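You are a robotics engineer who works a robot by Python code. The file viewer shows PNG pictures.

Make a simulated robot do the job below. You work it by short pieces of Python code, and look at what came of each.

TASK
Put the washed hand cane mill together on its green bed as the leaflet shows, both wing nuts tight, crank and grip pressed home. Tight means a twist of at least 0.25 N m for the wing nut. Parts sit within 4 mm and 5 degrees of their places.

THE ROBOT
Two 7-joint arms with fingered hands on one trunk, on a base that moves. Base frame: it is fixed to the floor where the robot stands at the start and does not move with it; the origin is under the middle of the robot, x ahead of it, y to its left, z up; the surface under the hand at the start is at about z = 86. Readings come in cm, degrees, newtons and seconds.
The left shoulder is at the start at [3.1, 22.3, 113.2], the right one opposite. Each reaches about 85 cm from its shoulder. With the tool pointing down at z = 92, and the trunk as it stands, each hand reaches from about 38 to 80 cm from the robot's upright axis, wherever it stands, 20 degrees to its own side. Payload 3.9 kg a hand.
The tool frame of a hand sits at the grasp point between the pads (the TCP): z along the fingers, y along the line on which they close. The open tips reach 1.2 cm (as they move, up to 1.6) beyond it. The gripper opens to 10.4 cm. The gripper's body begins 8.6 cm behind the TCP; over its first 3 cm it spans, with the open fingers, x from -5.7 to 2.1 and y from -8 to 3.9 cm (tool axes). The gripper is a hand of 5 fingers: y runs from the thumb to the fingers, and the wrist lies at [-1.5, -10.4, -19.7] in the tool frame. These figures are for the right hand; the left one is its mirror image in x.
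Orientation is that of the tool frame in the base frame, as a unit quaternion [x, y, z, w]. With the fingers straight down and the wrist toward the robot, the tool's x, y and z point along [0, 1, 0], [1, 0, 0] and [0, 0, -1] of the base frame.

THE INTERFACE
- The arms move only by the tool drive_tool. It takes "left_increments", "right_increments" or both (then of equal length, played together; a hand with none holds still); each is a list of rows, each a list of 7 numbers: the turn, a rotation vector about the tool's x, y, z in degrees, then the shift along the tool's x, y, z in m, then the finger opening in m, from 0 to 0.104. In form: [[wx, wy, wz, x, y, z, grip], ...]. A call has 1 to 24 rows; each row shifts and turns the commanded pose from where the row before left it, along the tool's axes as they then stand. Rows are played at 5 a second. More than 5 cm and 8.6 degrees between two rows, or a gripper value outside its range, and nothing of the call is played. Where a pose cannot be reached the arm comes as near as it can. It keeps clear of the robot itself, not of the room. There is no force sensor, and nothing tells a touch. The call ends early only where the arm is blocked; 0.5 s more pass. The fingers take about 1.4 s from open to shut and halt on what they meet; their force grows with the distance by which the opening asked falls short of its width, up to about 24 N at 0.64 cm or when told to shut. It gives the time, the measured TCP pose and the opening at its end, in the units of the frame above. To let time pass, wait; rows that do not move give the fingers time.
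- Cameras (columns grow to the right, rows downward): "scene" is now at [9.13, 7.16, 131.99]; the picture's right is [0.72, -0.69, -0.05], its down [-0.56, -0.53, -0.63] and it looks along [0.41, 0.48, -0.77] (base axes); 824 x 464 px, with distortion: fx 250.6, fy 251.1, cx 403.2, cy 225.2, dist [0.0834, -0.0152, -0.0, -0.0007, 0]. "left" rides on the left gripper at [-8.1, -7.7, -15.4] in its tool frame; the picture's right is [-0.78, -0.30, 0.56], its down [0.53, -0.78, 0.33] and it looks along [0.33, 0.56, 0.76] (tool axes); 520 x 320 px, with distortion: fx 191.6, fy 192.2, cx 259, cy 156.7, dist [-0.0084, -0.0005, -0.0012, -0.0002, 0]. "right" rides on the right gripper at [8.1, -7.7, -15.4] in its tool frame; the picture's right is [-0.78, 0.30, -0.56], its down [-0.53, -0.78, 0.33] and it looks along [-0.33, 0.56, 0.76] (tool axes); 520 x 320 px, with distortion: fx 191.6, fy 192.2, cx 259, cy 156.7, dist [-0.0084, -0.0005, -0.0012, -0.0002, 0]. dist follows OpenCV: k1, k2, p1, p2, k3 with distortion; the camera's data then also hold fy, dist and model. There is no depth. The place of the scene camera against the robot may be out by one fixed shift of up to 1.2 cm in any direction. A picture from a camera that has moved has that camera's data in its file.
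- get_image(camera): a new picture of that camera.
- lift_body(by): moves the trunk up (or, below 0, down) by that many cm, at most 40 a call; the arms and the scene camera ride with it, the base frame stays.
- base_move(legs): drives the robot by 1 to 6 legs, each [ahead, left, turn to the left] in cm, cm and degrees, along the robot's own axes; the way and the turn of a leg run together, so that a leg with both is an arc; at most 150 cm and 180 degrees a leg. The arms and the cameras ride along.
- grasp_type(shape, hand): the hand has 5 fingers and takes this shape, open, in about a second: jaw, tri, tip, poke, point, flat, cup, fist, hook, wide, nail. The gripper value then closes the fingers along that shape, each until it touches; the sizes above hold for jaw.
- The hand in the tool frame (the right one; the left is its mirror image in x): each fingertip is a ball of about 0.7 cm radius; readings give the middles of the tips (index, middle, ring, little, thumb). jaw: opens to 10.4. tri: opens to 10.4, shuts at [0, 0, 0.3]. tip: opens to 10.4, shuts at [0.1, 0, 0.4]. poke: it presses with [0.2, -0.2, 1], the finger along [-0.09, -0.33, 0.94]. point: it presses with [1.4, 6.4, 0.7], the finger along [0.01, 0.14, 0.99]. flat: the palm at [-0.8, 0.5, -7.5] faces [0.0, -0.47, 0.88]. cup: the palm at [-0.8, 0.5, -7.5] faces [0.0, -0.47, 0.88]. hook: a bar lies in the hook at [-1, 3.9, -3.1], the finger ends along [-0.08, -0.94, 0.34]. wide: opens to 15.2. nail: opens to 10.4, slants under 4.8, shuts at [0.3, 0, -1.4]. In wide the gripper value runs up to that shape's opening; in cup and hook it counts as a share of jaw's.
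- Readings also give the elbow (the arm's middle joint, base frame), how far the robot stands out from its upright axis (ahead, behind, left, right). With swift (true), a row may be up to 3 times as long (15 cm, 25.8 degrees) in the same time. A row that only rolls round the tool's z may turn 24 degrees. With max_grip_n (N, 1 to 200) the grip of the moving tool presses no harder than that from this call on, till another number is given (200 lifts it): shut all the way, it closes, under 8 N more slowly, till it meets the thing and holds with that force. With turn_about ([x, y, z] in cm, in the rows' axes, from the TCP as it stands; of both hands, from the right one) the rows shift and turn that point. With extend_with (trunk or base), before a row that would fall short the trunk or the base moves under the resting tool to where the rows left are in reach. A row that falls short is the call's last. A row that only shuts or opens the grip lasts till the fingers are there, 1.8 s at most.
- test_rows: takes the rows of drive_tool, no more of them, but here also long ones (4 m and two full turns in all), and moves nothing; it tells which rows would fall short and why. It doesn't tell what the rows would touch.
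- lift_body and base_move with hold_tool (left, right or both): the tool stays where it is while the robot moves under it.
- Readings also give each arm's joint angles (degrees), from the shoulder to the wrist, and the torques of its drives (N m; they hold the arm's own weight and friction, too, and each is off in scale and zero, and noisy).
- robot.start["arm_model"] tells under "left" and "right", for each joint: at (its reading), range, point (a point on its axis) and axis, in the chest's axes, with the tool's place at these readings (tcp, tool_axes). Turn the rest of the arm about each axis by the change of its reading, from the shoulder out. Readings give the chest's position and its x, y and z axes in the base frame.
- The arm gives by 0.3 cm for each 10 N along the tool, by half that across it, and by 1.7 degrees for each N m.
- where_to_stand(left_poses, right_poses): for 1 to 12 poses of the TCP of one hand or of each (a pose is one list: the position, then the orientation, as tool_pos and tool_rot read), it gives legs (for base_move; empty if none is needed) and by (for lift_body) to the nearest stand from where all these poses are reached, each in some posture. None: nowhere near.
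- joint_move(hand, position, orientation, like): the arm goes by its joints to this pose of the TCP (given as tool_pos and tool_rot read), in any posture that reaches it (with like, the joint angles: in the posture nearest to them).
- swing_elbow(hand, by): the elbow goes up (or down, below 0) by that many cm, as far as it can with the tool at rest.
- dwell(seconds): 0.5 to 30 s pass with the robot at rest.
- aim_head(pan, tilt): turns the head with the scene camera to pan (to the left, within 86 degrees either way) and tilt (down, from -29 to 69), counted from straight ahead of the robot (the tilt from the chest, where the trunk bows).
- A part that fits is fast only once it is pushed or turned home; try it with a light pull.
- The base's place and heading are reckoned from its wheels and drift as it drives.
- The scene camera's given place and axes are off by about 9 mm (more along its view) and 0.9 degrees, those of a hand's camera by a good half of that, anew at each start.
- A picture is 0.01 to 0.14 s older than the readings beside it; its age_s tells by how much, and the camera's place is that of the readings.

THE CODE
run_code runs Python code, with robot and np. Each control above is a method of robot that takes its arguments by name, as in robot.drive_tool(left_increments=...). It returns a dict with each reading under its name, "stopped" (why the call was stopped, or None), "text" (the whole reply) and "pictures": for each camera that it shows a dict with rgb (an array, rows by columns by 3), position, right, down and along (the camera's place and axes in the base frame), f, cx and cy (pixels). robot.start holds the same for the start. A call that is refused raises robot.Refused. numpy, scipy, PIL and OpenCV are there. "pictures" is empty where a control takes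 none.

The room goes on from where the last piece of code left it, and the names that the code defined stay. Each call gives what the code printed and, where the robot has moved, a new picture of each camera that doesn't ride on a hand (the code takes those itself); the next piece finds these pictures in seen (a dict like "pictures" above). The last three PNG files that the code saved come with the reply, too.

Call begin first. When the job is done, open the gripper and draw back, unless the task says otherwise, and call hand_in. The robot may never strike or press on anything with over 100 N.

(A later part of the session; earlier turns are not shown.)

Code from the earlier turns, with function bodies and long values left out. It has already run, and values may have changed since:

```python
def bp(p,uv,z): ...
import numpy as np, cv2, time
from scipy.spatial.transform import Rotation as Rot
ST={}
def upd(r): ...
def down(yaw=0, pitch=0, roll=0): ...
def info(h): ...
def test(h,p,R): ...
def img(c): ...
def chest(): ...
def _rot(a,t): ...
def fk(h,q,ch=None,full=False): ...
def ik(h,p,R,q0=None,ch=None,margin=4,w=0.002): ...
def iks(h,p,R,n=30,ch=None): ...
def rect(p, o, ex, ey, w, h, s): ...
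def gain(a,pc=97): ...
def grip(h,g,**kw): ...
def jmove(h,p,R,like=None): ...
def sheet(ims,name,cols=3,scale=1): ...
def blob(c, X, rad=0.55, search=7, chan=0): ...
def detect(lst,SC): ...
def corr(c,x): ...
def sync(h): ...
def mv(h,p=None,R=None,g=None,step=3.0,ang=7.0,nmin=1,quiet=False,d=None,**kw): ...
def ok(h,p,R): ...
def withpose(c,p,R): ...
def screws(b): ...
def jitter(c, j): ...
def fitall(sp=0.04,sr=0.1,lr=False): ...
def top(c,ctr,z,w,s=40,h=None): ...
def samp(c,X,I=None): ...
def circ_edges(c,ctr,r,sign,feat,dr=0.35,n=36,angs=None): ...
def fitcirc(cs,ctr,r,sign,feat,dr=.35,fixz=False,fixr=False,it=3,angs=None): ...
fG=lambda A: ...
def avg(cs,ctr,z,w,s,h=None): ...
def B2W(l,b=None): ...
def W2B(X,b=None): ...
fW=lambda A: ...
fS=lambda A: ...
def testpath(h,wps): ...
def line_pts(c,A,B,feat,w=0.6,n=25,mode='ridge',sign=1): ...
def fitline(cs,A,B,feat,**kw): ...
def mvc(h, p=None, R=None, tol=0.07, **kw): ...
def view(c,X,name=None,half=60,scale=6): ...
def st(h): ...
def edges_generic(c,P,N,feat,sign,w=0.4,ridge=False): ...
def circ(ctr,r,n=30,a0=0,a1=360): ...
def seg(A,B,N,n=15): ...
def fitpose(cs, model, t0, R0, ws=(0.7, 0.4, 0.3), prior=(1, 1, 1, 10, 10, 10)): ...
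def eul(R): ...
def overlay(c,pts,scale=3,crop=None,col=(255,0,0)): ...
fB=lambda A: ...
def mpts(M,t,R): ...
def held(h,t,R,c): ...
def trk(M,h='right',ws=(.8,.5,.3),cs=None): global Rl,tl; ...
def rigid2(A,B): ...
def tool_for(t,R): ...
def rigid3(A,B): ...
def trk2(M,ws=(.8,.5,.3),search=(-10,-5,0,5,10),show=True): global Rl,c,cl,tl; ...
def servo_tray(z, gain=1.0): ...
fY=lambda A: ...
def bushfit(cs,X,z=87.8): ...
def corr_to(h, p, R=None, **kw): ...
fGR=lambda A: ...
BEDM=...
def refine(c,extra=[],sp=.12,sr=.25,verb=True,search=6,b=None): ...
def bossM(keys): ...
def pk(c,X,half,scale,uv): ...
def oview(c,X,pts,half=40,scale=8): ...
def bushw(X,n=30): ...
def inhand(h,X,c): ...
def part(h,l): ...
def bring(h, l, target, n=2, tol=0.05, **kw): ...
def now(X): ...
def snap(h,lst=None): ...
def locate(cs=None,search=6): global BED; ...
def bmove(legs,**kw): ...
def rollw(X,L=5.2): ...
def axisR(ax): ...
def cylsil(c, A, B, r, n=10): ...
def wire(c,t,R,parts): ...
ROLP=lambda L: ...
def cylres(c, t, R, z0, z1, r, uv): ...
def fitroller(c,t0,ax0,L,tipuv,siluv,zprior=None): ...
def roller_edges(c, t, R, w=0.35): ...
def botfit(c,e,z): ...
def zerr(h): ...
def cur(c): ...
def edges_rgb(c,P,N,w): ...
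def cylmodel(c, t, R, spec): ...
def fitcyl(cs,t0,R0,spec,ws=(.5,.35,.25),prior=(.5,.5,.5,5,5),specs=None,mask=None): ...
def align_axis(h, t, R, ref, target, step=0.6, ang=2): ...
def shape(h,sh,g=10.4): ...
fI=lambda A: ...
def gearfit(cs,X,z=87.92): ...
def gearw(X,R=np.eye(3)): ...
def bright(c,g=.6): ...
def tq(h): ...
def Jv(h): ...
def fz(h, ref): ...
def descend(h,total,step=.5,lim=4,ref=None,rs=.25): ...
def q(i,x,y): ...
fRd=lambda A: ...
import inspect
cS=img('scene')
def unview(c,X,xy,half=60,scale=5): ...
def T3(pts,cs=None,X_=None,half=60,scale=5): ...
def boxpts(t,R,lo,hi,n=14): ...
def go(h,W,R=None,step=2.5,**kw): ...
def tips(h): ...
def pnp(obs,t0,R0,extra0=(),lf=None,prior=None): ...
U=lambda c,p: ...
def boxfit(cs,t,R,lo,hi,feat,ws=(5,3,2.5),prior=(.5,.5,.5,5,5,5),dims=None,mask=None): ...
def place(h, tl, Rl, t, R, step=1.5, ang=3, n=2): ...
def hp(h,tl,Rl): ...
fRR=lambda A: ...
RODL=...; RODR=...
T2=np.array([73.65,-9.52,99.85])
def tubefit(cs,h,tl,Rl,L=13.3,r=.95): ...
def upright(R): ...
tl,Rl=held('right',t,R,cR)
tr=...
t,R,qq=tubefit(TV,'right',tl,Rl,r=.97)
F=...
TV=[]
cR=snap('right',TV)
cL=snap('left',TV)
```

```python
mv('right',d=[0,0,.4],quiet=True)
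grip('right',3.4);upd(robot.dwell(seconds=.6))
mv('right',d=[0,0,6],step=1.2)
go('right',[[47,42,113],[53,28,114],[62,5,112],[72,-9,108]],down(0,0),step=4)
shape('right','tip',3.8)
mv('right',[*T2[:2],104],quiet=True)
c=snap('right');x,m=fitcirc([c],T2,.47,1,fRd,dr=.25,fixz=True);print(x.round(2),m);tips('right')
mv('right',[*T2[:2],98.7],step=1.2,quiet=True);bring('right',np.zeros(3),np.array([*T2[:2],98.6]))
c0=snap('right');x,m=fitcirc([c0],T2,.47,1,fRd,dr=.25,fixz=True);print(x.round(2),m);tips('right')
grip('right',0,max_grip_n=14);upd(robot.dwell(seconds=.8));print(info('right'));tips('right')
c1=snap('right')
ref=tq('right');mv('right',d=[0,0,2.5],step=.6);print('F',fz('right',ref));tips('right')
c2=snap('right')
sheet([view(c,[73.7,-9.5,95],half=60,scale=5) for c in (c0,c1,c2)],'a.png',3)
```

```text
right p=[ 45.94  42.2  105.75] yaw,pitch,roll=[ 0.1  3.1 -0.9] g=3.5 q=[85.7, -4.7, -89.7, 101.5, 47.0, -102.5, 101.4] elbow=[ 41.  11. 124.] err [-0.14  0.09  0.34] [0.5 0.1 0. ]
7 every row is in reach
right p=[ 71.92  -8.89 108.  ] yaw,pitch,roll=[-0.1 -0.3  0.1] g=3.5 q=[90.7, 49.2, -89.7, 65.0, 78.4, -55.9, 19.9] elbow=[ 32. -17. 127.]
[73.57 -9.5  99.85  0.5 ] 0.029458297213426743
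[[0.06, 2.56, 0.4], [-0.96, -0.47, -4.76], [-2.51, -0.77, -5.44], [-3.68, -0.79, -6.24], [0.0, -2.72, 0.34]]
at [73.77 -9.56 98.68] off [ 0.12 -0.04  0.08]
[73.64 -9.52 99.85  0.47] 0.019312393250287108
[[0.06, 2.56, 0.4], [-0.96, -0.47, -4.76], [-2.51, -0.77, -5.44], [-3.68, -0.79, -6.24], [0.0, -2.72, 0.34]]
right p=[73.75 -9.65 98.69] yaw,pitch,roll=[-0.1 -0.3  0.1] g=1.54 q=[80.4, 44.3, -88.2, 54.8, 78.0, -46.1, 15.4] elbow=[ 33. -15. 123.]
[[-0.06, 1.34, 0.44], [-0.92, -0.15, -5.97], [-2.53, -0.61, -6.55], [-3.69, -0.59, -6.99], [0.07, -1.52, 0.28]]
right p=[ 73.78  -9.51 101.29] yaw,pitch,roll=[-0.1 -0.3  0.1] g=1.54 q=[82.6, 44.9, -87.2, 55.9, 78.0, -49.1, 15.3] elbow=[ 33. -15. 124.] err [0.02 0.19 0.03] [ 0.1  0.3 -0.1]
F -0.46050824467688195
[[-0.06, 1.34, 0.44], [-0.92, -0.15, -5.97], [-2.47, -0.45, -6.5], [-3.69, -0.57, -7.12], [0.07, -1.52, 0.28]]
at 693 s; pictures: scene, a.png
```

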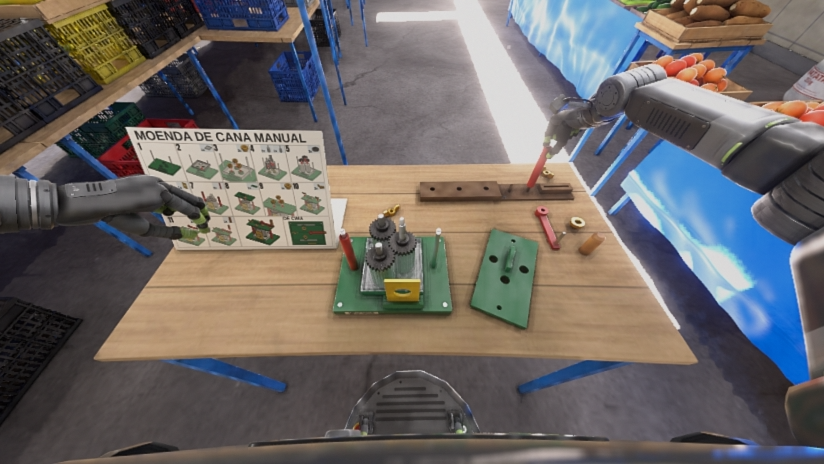

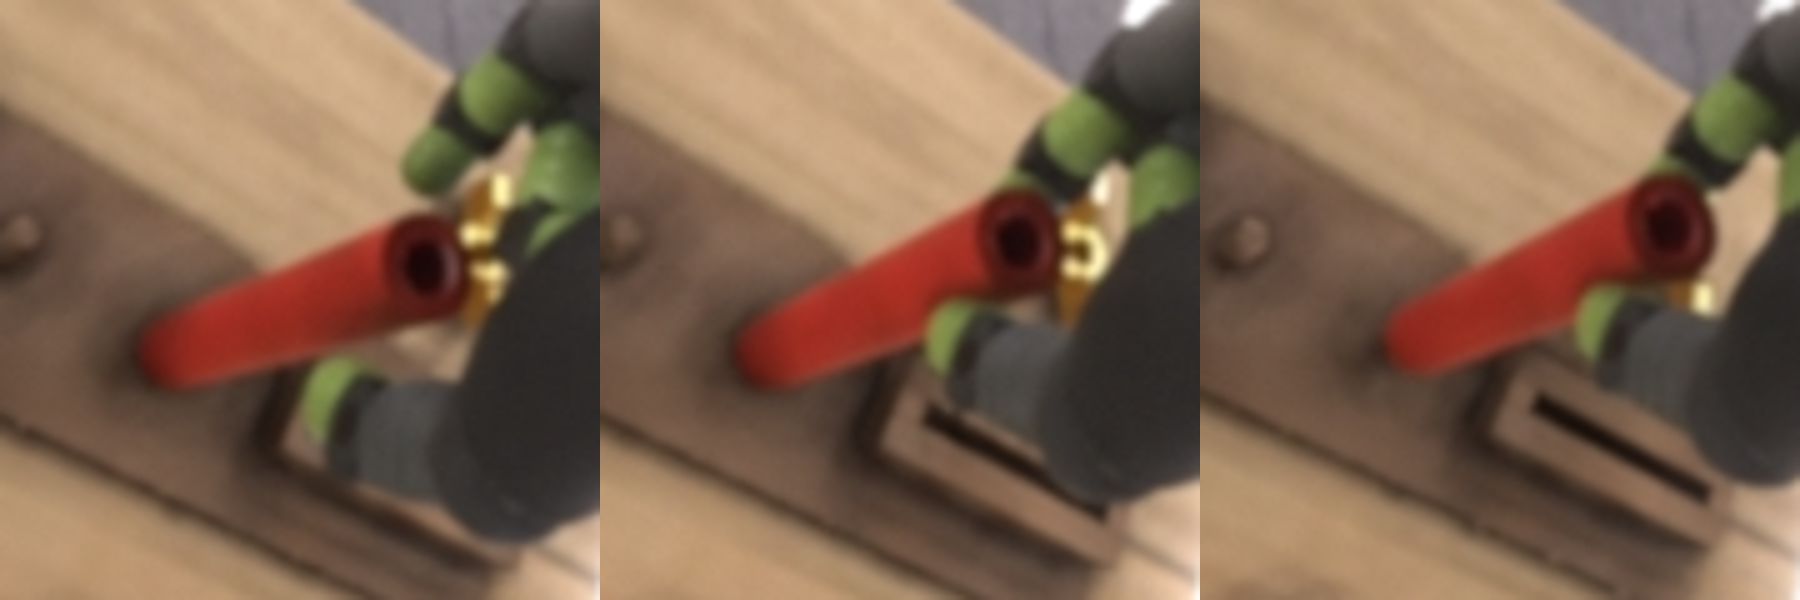

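```python
mv('right',d=[0,0,6],step=1.0,quiet=True)
go('left',[[43,60,114],[44,52,113]],down(-58,20))
go('right',[[72,-8,114],[58,8,119],[49,19,119],[*RODR[:2],117.5]],down(0,0),step=2.5);tips('right')
TV=[];cR=snap('right',TV);cL=snap('left',TV);print(cL['position'].round(1),cR['position'].round(1))
p,Rh=cR['tp'],cR['tR']
tl,Rl=held('right',p+[0,0,-12.05],np.eye(3),cR)
t,R,qq=tubefit(TV,'right',tl,Rl,r=.96);print(t.round(2),R[:,2].round(3),qq)
sheet([oview(c,RODR+[0,0,4],[wire(c,t,R,[(0,13.3,.95)]),wire(c,RODR,np.eye(3),[(-15.2,0,.5)])],half=55,scale=8) for c in TV],'a.png',2)
```

```text
2 every row is in reach
left p=[ 43.87  51.97 112.91] yaw,pitch,roll=[-58.   20.2   0.1] g=0.65 q=[70.9, 88.6, -68.4, 126.6, 118.3, -40.1, -33.1] elbow=[ 11.  84. 127.]
5 every row is in reach
right p=[ 46.24  22.62 117.71] yaw,pitch,roll=[-0.1 -0.2 -0.1] g=1.44 q=[108.7, 32.3, -86.3, 125.5, 73.9, -94.2, 92.6] elbow=[ 36.  -9. 136.]
[[-0.06, 1.34, 0.44], [-0.92, -0.15, -5.97], [-2.47, -0.45, -6.5], [-3.69, -0.57, -7.12], [0.08, -1.37, 0.33]]
[ 30.7  58.6 124.8] [ 38.6  30.1 133.5]
[ 45.97  22.86 105.75] [ 0.04 -0.03  1.  ] ([60, 49], np.float64(0.25))
at 704 s; pictures: scene, a.png
```

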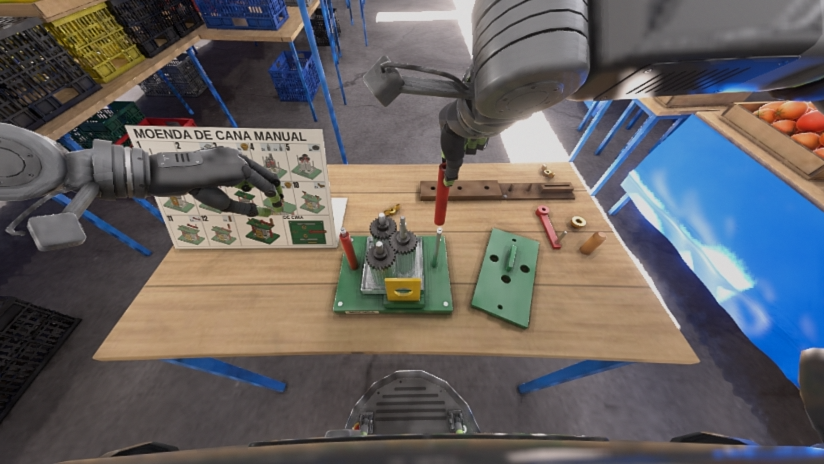

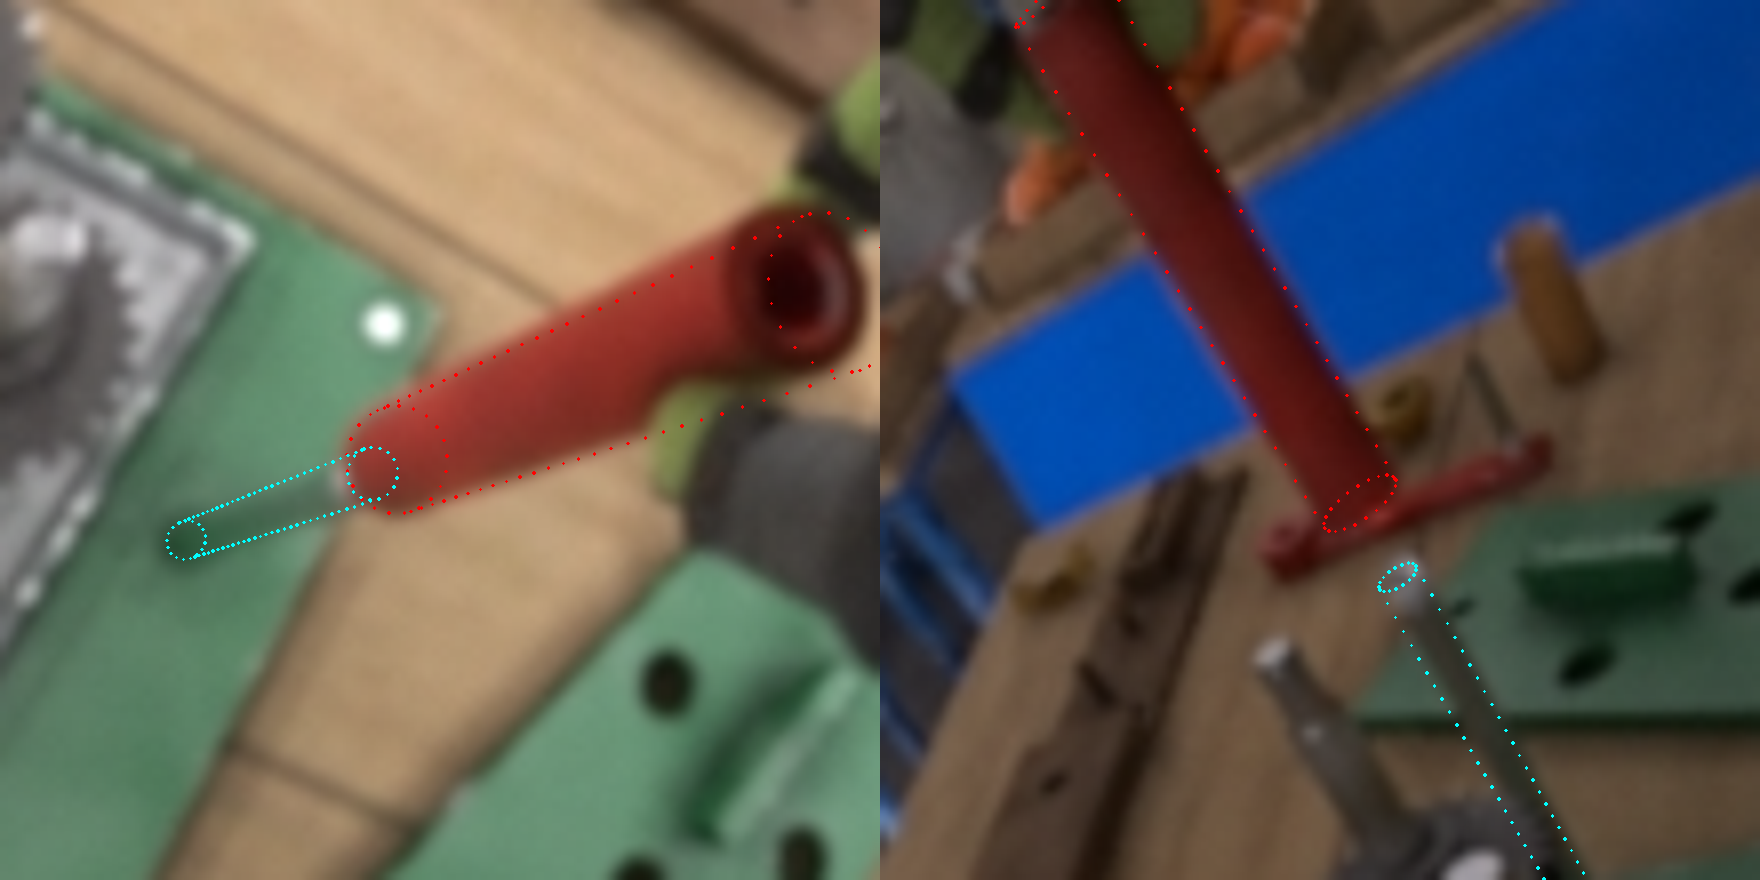

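```python
def tubefit2(cs,h,t,L=13.3,r=.96):
    c=cs[0];x,m=fitcirc([c],c['tp']+[.3,.2,1.2],.47,1,fRd,dr=.5,fixz=True,fixr=True);tp=x[:3]
    R=axisR_(tp-t);tl,Rl=held(h,tp-R[:,2]*L,R,c);return tubefit(cs,h,tl,Rl,L,r)
def axisR_(a):
    a=a/np.linalg.norm(a);ax=np.cross([0,0,1],a);n=np.linalg.norm(ax);return Rot.from_rotvec(ax/max(n,1e-9)*np.arctan2(n,a[2])).as_matrix()
tp=bp(cR,unview(cR,RODR+[0,0,4],(797,290),55,8),cR['tp'][2]+1.2);print(tp.round(2))
R=axisR_(tp-t);tl,Rl=held('right',tp-R[:,2]*13.3,R,cR)
t,R,qq=tubefit(TV,'right',tl,Rl,r=.96);print(t.round(2),R[:,2].round(3),qq)
tl,Rl=held('right',t,R,cR)
place('right',tl,Rl,RODR+[0,0,.9],upright(R))
TV=[];cR=snap('right',TV);cL=snap('left',TV);print(info('right'))
t,R,qq=tubefit(TV,'right',tl,Rl,r=.96);print(t.round(2),R[:,2].round(3),qq)
tr,Rr,qq=fitcyl([cL,cR],RODR,np.eye(3),None,specs=[[('sil',-1.,-.2,.5),('far',0,.38),('sil',-7,-2,.5)],[('sil',-14.5,-8,.5)]],prior=(.2,.2,.2,.3,.3));print(tr.round(2),qq)
sheet([oview(c,RODR+[0,0,4],[wire(c,t,R,[(0,13.3,.96)]),wire(c,RODR,np.eye(3),[(-15.2,0,.5)])],half=55,scale=8) for c in TV],'a.png',2)
```

```text
[ 46.26  22.92 118.91]
[ 45.97  22.81 105.75] [0.01 0.02 1.  ] ([60, 49], np.float64(0.19))
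held at [ 46.34  22.49 104.04] off [ 0.16 -0.03 -0.06] [ 0.3 -0.   0.1]
right p=[ 46.43  22.   115.99] yaw,pitch,roll=[0.  0.6 1.3] g=1.43 q=[106.3, 34.3, -87.5, 127.6, 70.2, -92.3, 93.6] elbow=[ 36. -10. 134.]
[ 46.16  22.32 104.38] [0.01 0.04 1.  ] ([59, 49], np.float64(0.22))
[ 45.98  22.82 103.25] ([36, 26], np.float64(0.36))
at 706 s; pictures: scene, a.png
```

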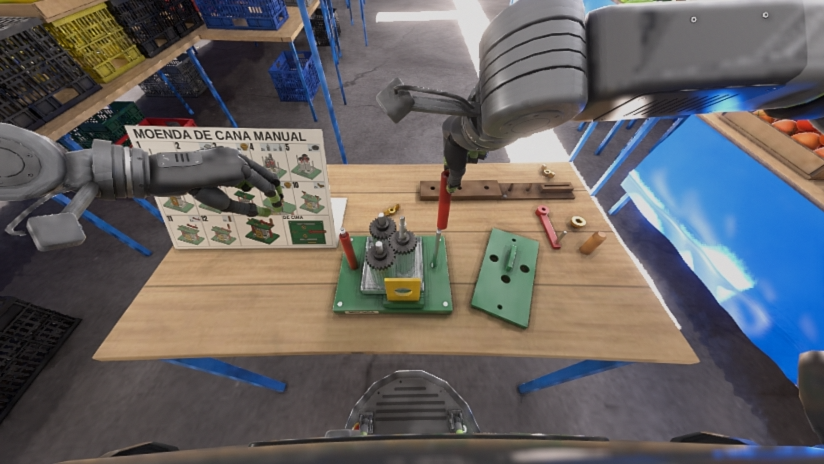

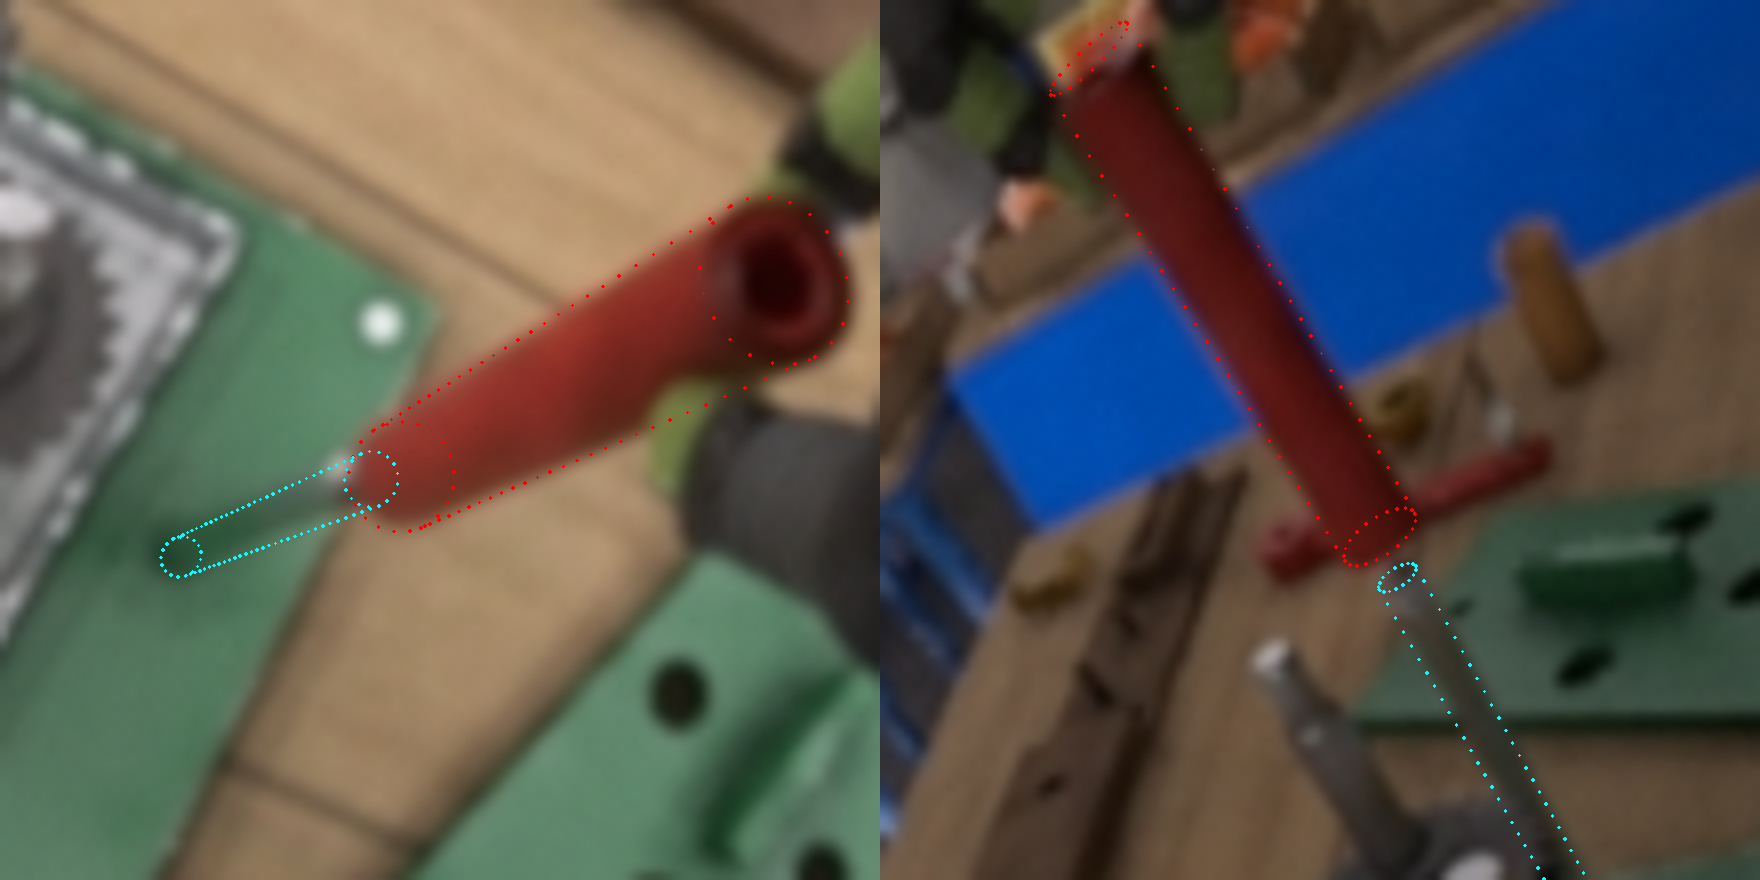

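```python
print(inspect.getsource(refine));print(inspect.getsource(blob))
cS=img('scene');cSr=refine(cS,BEDM)
if isinstance(cSr,tuple): print(cSr[1:]);cSr=cSr[0]
cSr['h']='scene'
sheet([oview(cSr,RODR+[0,0,2],[wire(cSr,t,R,[(0,13.3,.96)]),wire(cSr,RODR,np.eye(3),[(-15.2,0,.5)])],half=55,scale=8),oview(cSr,RODR+[0,0,2],[],half=55,scale=8)],'a.png',2)
```

```text
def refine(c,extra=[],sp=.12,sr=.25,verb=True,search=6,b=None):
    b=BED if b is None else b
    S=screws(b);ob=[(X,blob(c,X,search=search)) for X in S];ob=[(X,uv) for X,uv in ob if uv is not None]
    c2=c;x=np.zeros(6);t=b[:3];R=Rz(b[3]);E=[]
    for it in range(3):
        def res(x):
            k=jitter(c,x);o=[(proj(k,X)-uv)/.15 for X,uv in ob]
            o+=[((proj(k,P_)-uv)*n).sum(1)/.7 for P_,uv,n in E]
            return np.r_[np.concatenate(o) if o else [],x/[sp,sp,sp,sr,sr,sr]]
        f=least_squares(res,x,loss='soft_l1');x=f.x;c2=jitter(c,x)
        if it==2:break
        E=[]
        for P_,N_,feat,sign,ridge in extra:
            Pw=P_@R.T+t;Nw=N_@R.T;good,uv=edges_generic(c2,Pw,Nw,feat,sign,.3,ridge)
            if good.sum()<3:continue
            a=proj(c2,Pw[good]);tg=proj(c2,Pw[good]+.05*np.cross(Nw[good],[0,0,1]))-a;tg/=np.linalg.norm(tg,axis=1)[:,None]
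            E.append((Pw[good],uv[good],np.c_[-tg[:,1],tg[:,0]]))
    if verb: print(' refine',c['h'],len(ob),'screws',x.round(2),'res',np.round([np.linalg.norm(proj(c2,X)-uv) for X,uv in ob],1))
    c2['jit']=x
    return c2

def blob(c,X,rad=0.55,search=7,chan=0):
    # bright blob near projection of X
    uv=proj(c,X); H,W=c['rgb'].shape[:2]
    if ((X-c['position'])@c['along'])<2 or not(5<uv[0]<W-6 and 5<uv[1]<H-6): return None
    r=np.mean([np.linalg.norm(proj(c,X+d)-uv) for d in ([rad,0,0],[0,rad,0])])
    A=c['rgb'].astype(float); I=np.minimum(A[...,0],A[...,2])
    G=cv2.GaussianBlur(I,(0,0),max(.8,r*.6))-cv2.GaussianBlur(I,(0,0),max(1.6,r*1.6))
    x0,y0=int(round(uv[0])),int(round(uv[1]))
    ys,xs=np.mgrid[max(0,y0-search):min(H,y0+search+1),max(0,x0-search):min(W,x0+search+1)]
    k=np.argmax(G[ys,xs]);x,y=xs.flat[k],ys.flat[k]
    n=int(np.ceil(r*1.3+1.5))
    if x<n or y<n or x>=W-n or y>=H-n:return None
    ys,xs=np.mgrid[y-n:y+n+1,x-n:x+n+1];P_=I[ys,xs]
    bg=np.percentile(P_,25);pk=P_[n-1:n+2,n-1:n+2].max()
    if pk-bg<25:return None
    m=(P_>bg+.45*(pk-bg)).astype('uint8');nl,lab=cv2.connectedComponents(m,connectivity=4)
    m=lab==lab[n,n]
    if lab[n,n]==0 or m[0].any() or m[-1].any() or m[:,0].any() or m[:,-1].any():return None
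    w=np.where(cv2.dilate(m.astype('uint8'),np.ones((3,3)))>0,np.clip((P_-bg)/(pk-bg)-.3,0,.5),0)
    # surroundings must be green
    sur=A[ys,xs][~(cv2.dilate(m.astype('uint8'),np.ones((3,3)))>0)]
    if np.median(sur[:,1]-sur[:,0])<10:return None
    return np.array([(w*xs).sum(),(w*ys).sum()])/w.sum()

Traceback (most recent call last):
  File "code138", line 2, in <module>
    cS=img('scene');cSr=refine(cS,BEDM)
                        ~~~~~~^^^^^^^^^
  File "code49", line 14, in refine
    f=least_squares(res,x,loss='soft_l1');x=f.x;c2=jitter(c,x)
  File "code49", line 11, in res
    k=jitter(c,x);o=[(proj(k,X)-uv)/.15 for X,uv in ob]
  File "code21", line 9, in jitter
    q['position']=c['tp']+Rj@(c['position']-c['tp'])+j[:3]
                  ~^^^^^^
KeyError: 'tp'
at 706 s; pictures: none, as the robot has not moved
```

```python
def scn(verb=True):
    c=img('scene');c['tp']=c['position'].copy();c['tR']=np.eye(3);c['h']='scene'
    return refine(c,BEDM,sp=.8,sr=.9,search=9,verb=verb)
cSr=scn()
sheet([oview(cSr,RODR+[0,0,2],[wire(cSr,t,R,[(0,13.3,.96)]),wire(cSr,RODR,np.eye(3),[(-15.2,0,.5)])],half=55,scale=8),oview(cSr,RODR+[0,0,2],[],half=55,scale=8)],'a.png',2)
```

```text
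refine scene 3 screws [-0.22  0.41 -0.61  1.13  0.24 -0.69] res [0.1 0.5 0.9]
at 706 s; pictures: a.png
```

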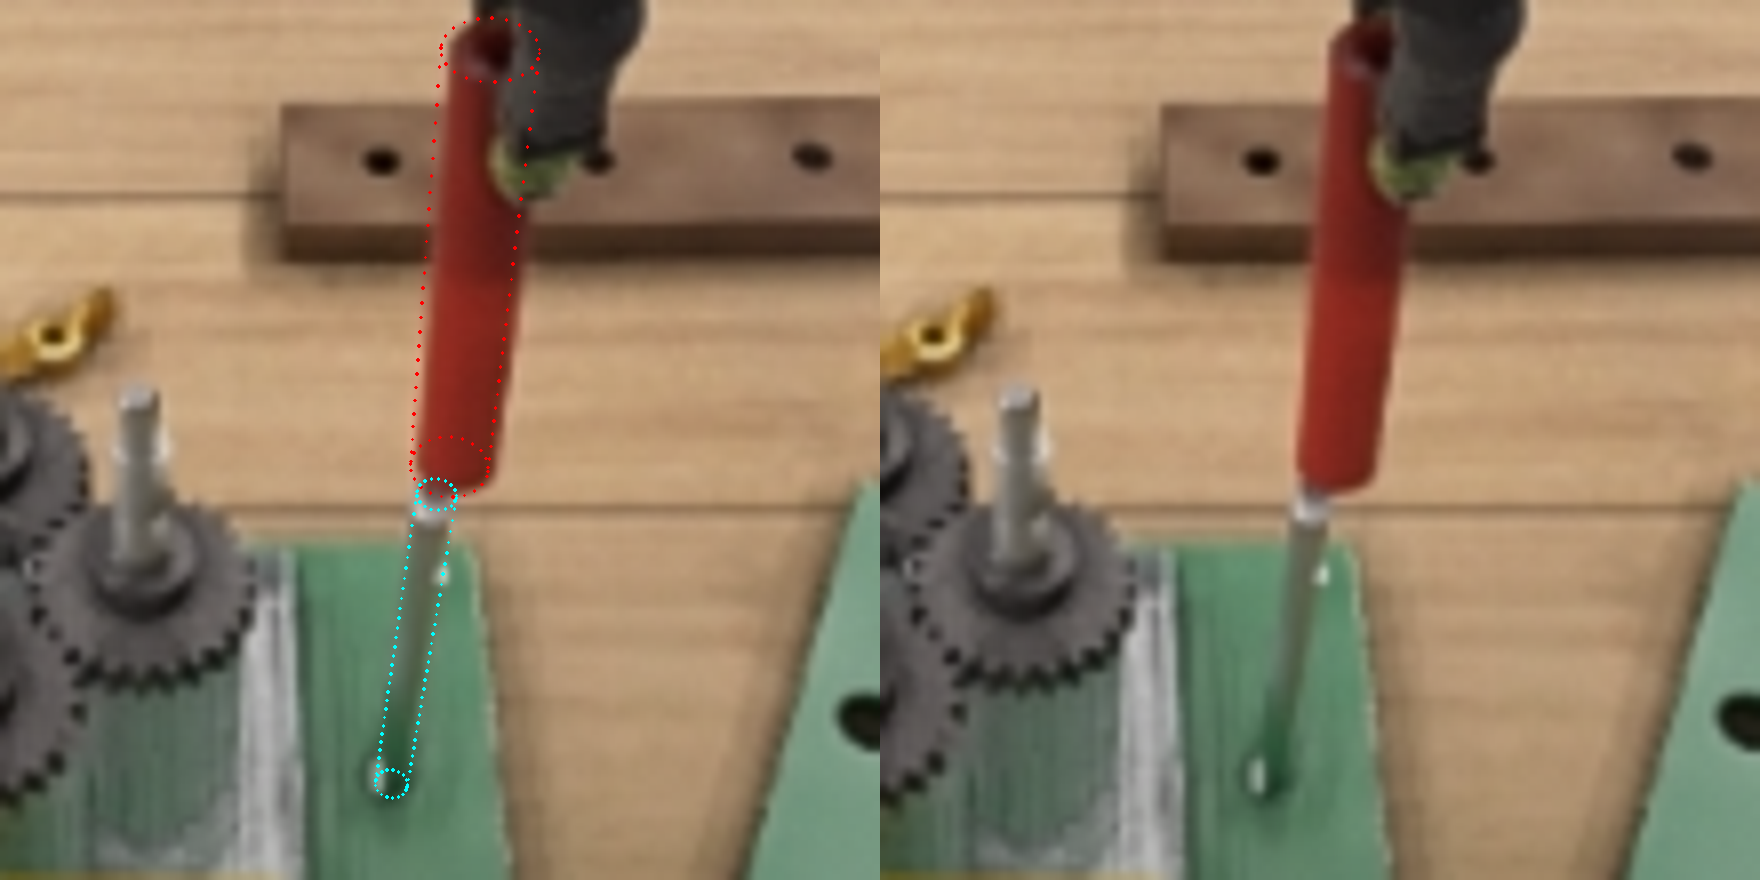

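```python
def tube3(t,R,ROD_):
    cR=snap('right');cL=snap('left');cS=scn(False);cs=[cR,cL,cS]
    t,R,qq=fitcyl(cs,t,R,None,ws=(.6,.45,.3,.25),specs=[[('sil',.4,8,.96),('near',0,.96),('top',13.2,.5)],[('sil',.4,10,.96),('near',0,.96)],[('sil',.4,8,.96),('near',0,.96)]],prior=(1,1,.5,8,8))
    tr,Rr,q2=fitcyl(cs,ROD_,np.eye(3),None,specs=[[('sil',-14.5,-8,.5)],[('sil',-7,-.5,.48)],[('sil',-7,-.5,.48)]],prior=(.2,.2,.02,.3,.3))
    print('tube',t.round(2),R[:,2].round(3),qq,'rod',tr.round(2),q2,'g',ST['right_grip_width'])
    return cs,t,R,tr
cs,t,R,tr=tube3(t,R,RODR)
tl,Rl=held('right',t,R,cs[0])
place('right',tl,Rl,np.r_[tr[:2],103.9],upright(R))
t,R=hp('right',tl,Rl)
cs,t,R,tr=tube3(t,R,tr);tips('right')
sheet([oview(c,RODR+[0,0,3],[wire(c,t,R,[(0,13.2,.96)]),wire(c,tr,np.eye(3),[(-15.2,0,.5)])],half=50,scale=6) for c in cs],'a.png',3)
```

```text
tube [ 46.21  22.22 104.34] [0.02 0.04 1.  ] ([59, 49, 41], np.float64(0.31)) rod [ 45.98  22.65 103.2 ] ([26, 26, 26], np.float64(0.34)) g 1.43
held at [ 46.02  22.57 103.93] off [ 0.04 -0.08  0.03] [ 0.   0.  -0.2]
tube [ 45.99  22.38 103.87] [-0.  0.  1.] ([60, 49, 41], np.float64(0.31)) rod [ 46.04  22.68 103.2 ] ([26, 26, 26], np.float64(0.28)) g 1.43
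[[-0.06, 1.34, 0.44], [-0.92, -0.15, -5.97], [-2.47, -0.45, -6.5], [-3.69, -0.57, -7.12], [-0.06, -1.38, 0.26]]
at 708 s; pictures: scene, a.png
```

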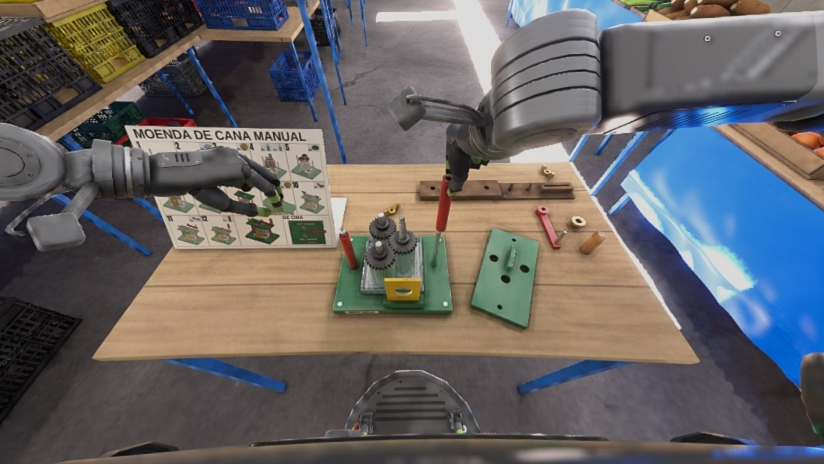

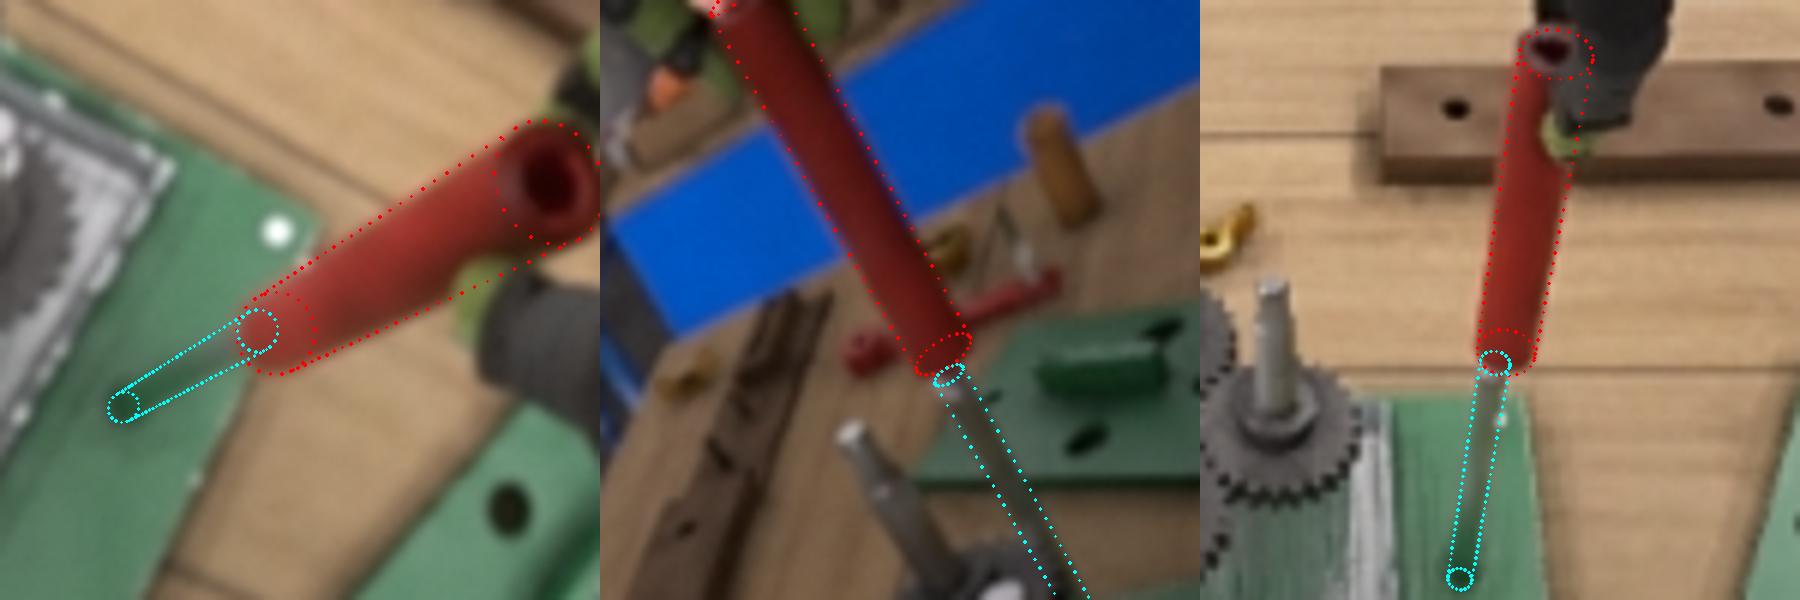

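```python
tl,Rl=held('right',t,R,cs[0])
mv('right',d=[.04,.24,-.2],quiet=True)
F=descend('right',2.0,step=.5,lim=3)
t,R=hp('right',tl,Rl)
cs,t,R,tr=tube3(t,R,tr);tips('right')
sheet([oview(c,RODR+[0,0,3],[],half=50,scale=6) for c in cs],'a.png',3)
```

```text
z=114.86 lag=0.00 F=-0.5 g=1.43
  z=114.22 lag=-0.14 F=-0.4 g=1.44
  z=113.83 lag=-0.03 F=0.4 g=1.44
  z=113.13 lag=-0.23 F=-0.5 g=1.44
tube [ 46.03  22.6  101.65] [-0.  0.  1.] ([60, 49, 41], np.float64(0.3)) rod [ 46.08  22.59 103.2 ] ([26, 26, 26], np.float64(0.44)) g 1.44
[[-0.06, 1.34, 0.44], [-0.92, -0.15, -5.97], [-2.47, -0.45, -6.5], [-3.69, -0.57, -7.12], [0.02, -1.42, 0.24]]
at 711 s; pictures: scene, a.png
```

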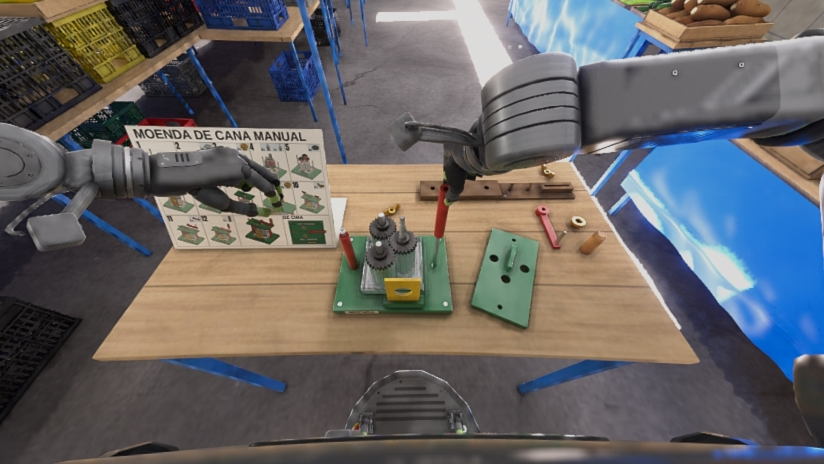

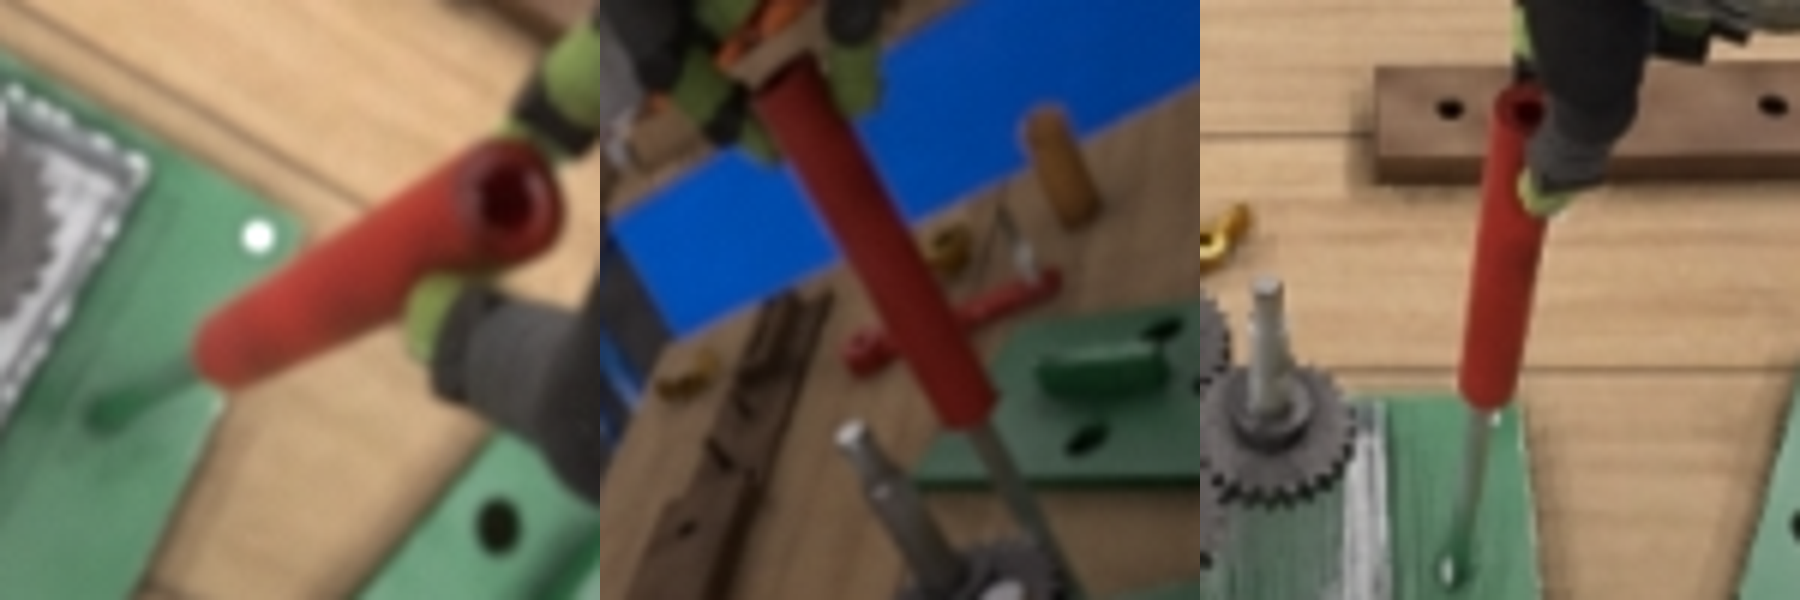

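```python
F=descend('right',12.5,step=2.5,lim=4,rs=.8)
if F<4: F=descend('right',2.4,step=.3,lim=3.5)
print(hp('right',tl,Rl)[0].round(2))
c0=snap('right')
mv('right',d=[0,0,.4],quiet=True)
grip('right',3.6);upd(robot.dwell(seconds=.6))
mv('right',d=[0,0,7],step=1.2)
PV=[]
go('right',[[47,16,110]],down(0,0),step=4);snap('right',PV)
go('right',[[50,3,108]],down(0,0),step=4);snap('right',PV)
go('right',[[50,-7,104]],down(0,0),step=4);snap('right',PV)
go('right',[[57,-5,106]],down(20,0),step=4);snap('right',PV)
sheet([c0]+PV[1:],'a.png',2,1.7)
```

```text
z=110.81 lag=0.18 F=0.5 g=1.44
  z=108.39 lag=0.26 F=0.2 g=1.44
  z=105.94 lag=0.31 F=-0.3 g=1.44
  z=103.45 lag=0.32 F=0.3 g=1.44
  z=100.91 lag=0.28 F=-0.0 g=1.44
  z=100.49 lag=-0.12 F=0.7 g=1.44
  z=100.15 lag=-0.16 F=0.3 g=1.44
  z=99.96 lag=-0.05 F=-0.5 g=1.44
  z=99.82 lag=0.11 F=2.2 g=1.42
  z=99.67 lag=0.26 F=6.2 g=1.43
[45.85 22.47 87.98]
right p=[ 45.9   22.05 106.79] yaw,pitch,roll=[-0.2  1.4  3.5] g=3.54 q=[96.2, 35.5, -96.9, 132.6, 52.9, -87.2, 101.5] elbow=[ 37. -11. 129.] err [-0.16 -0.04  0.27] [ 0.   0.3 -0. ]
1 every row is in reach
right p=[ 46.82  15.91 110.27] yaw,pitch,roll=[ 0.4 -0.4  0.3] g=3.54 q=[100.9, 46.6, -93.6, 133.0, 61.6, -85.8, 88.3] elbow=[ 33. -16. 131.]
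1 every row is in reach
right p=[ 49.99   2.96 108.22] yaw,pitch,roll=[ 0.4 -0.3  0.5] g=3.54 q=[96.7, 69.6, -95.2, 128.3, 60.0, -71.1, 64.5] elbow=[ 22. -24. 128.]
1 every row is in reach
right p=[ 49.96  -6.99 104.15] yaw,pitch,roll=[ 0.4 -0.3  0.5] g=3.54 q=[90.7, 83.5, -96.3, 121.5, 61.3, -57.3, 47.1] elbow=[ 15. -26. 127.]
1 every row is in reach
right p=[ 56.94  -4.95 106.29] yaw,pitch,roll=[20.1 -0.1  0.2] g=3.56 q=[95.1, 72.3, -97.0, 103.7, 82.3, -51.4, 14.8] elbow=[ 21. -24. 127.]
at 731 s; pictures: scene, a.png
```

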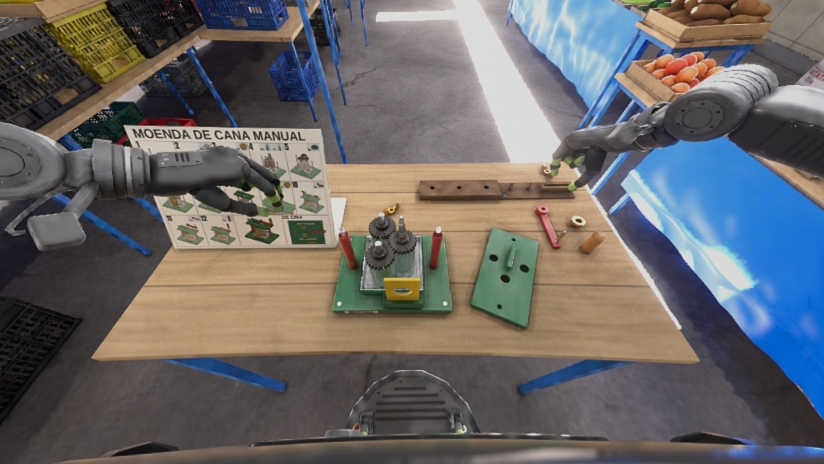

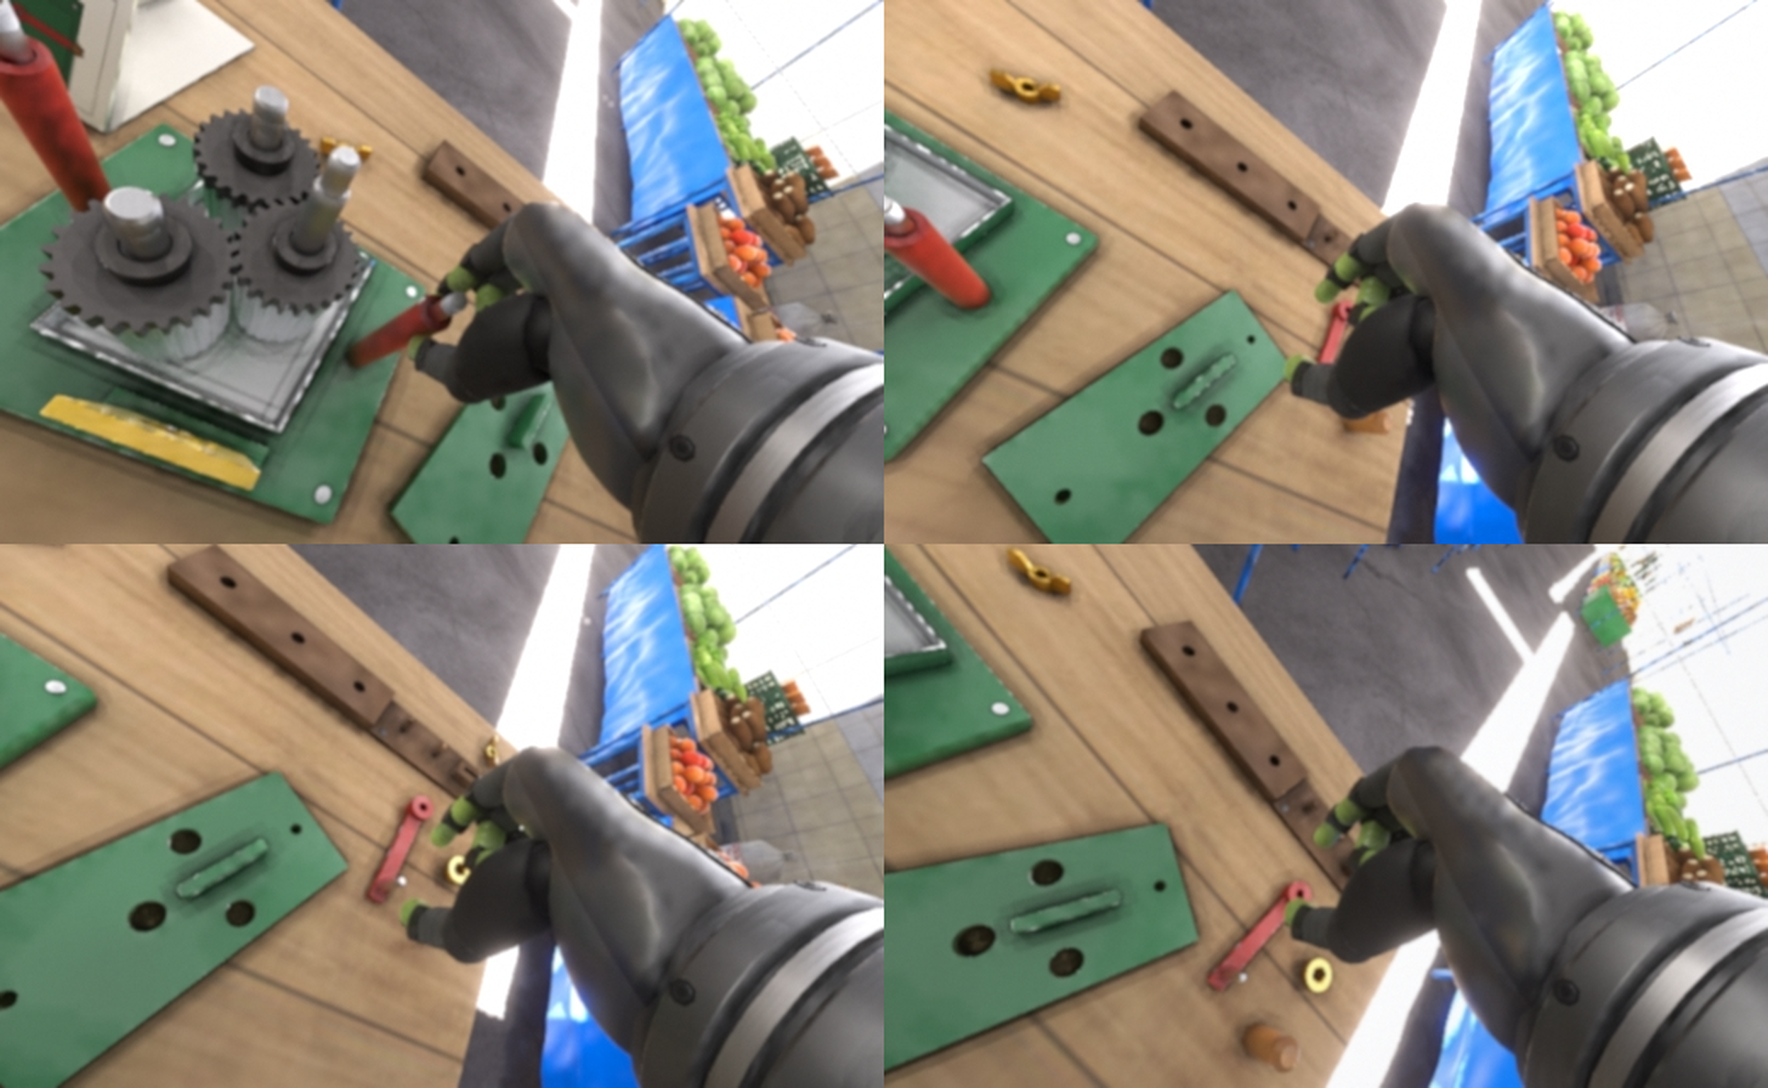

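```python
cL=snap('left');cSr=scn()
sheet([top(c,[46,4],86.8,20,s=28,h=30) for c in PV[1:]],'a.png',3)
sheet([view(cL,[48,4,88],half=50,scale=8),view(PV[0],[48,4,88],half=50,scale=8)],'b.png',2)
```

```text
refine scene 2 screws [-0.18  0.47 -0.67  1.17  0.32 -0.97] res [0.1 0.2]
at 731 s; pictures: a.png, b.png
```

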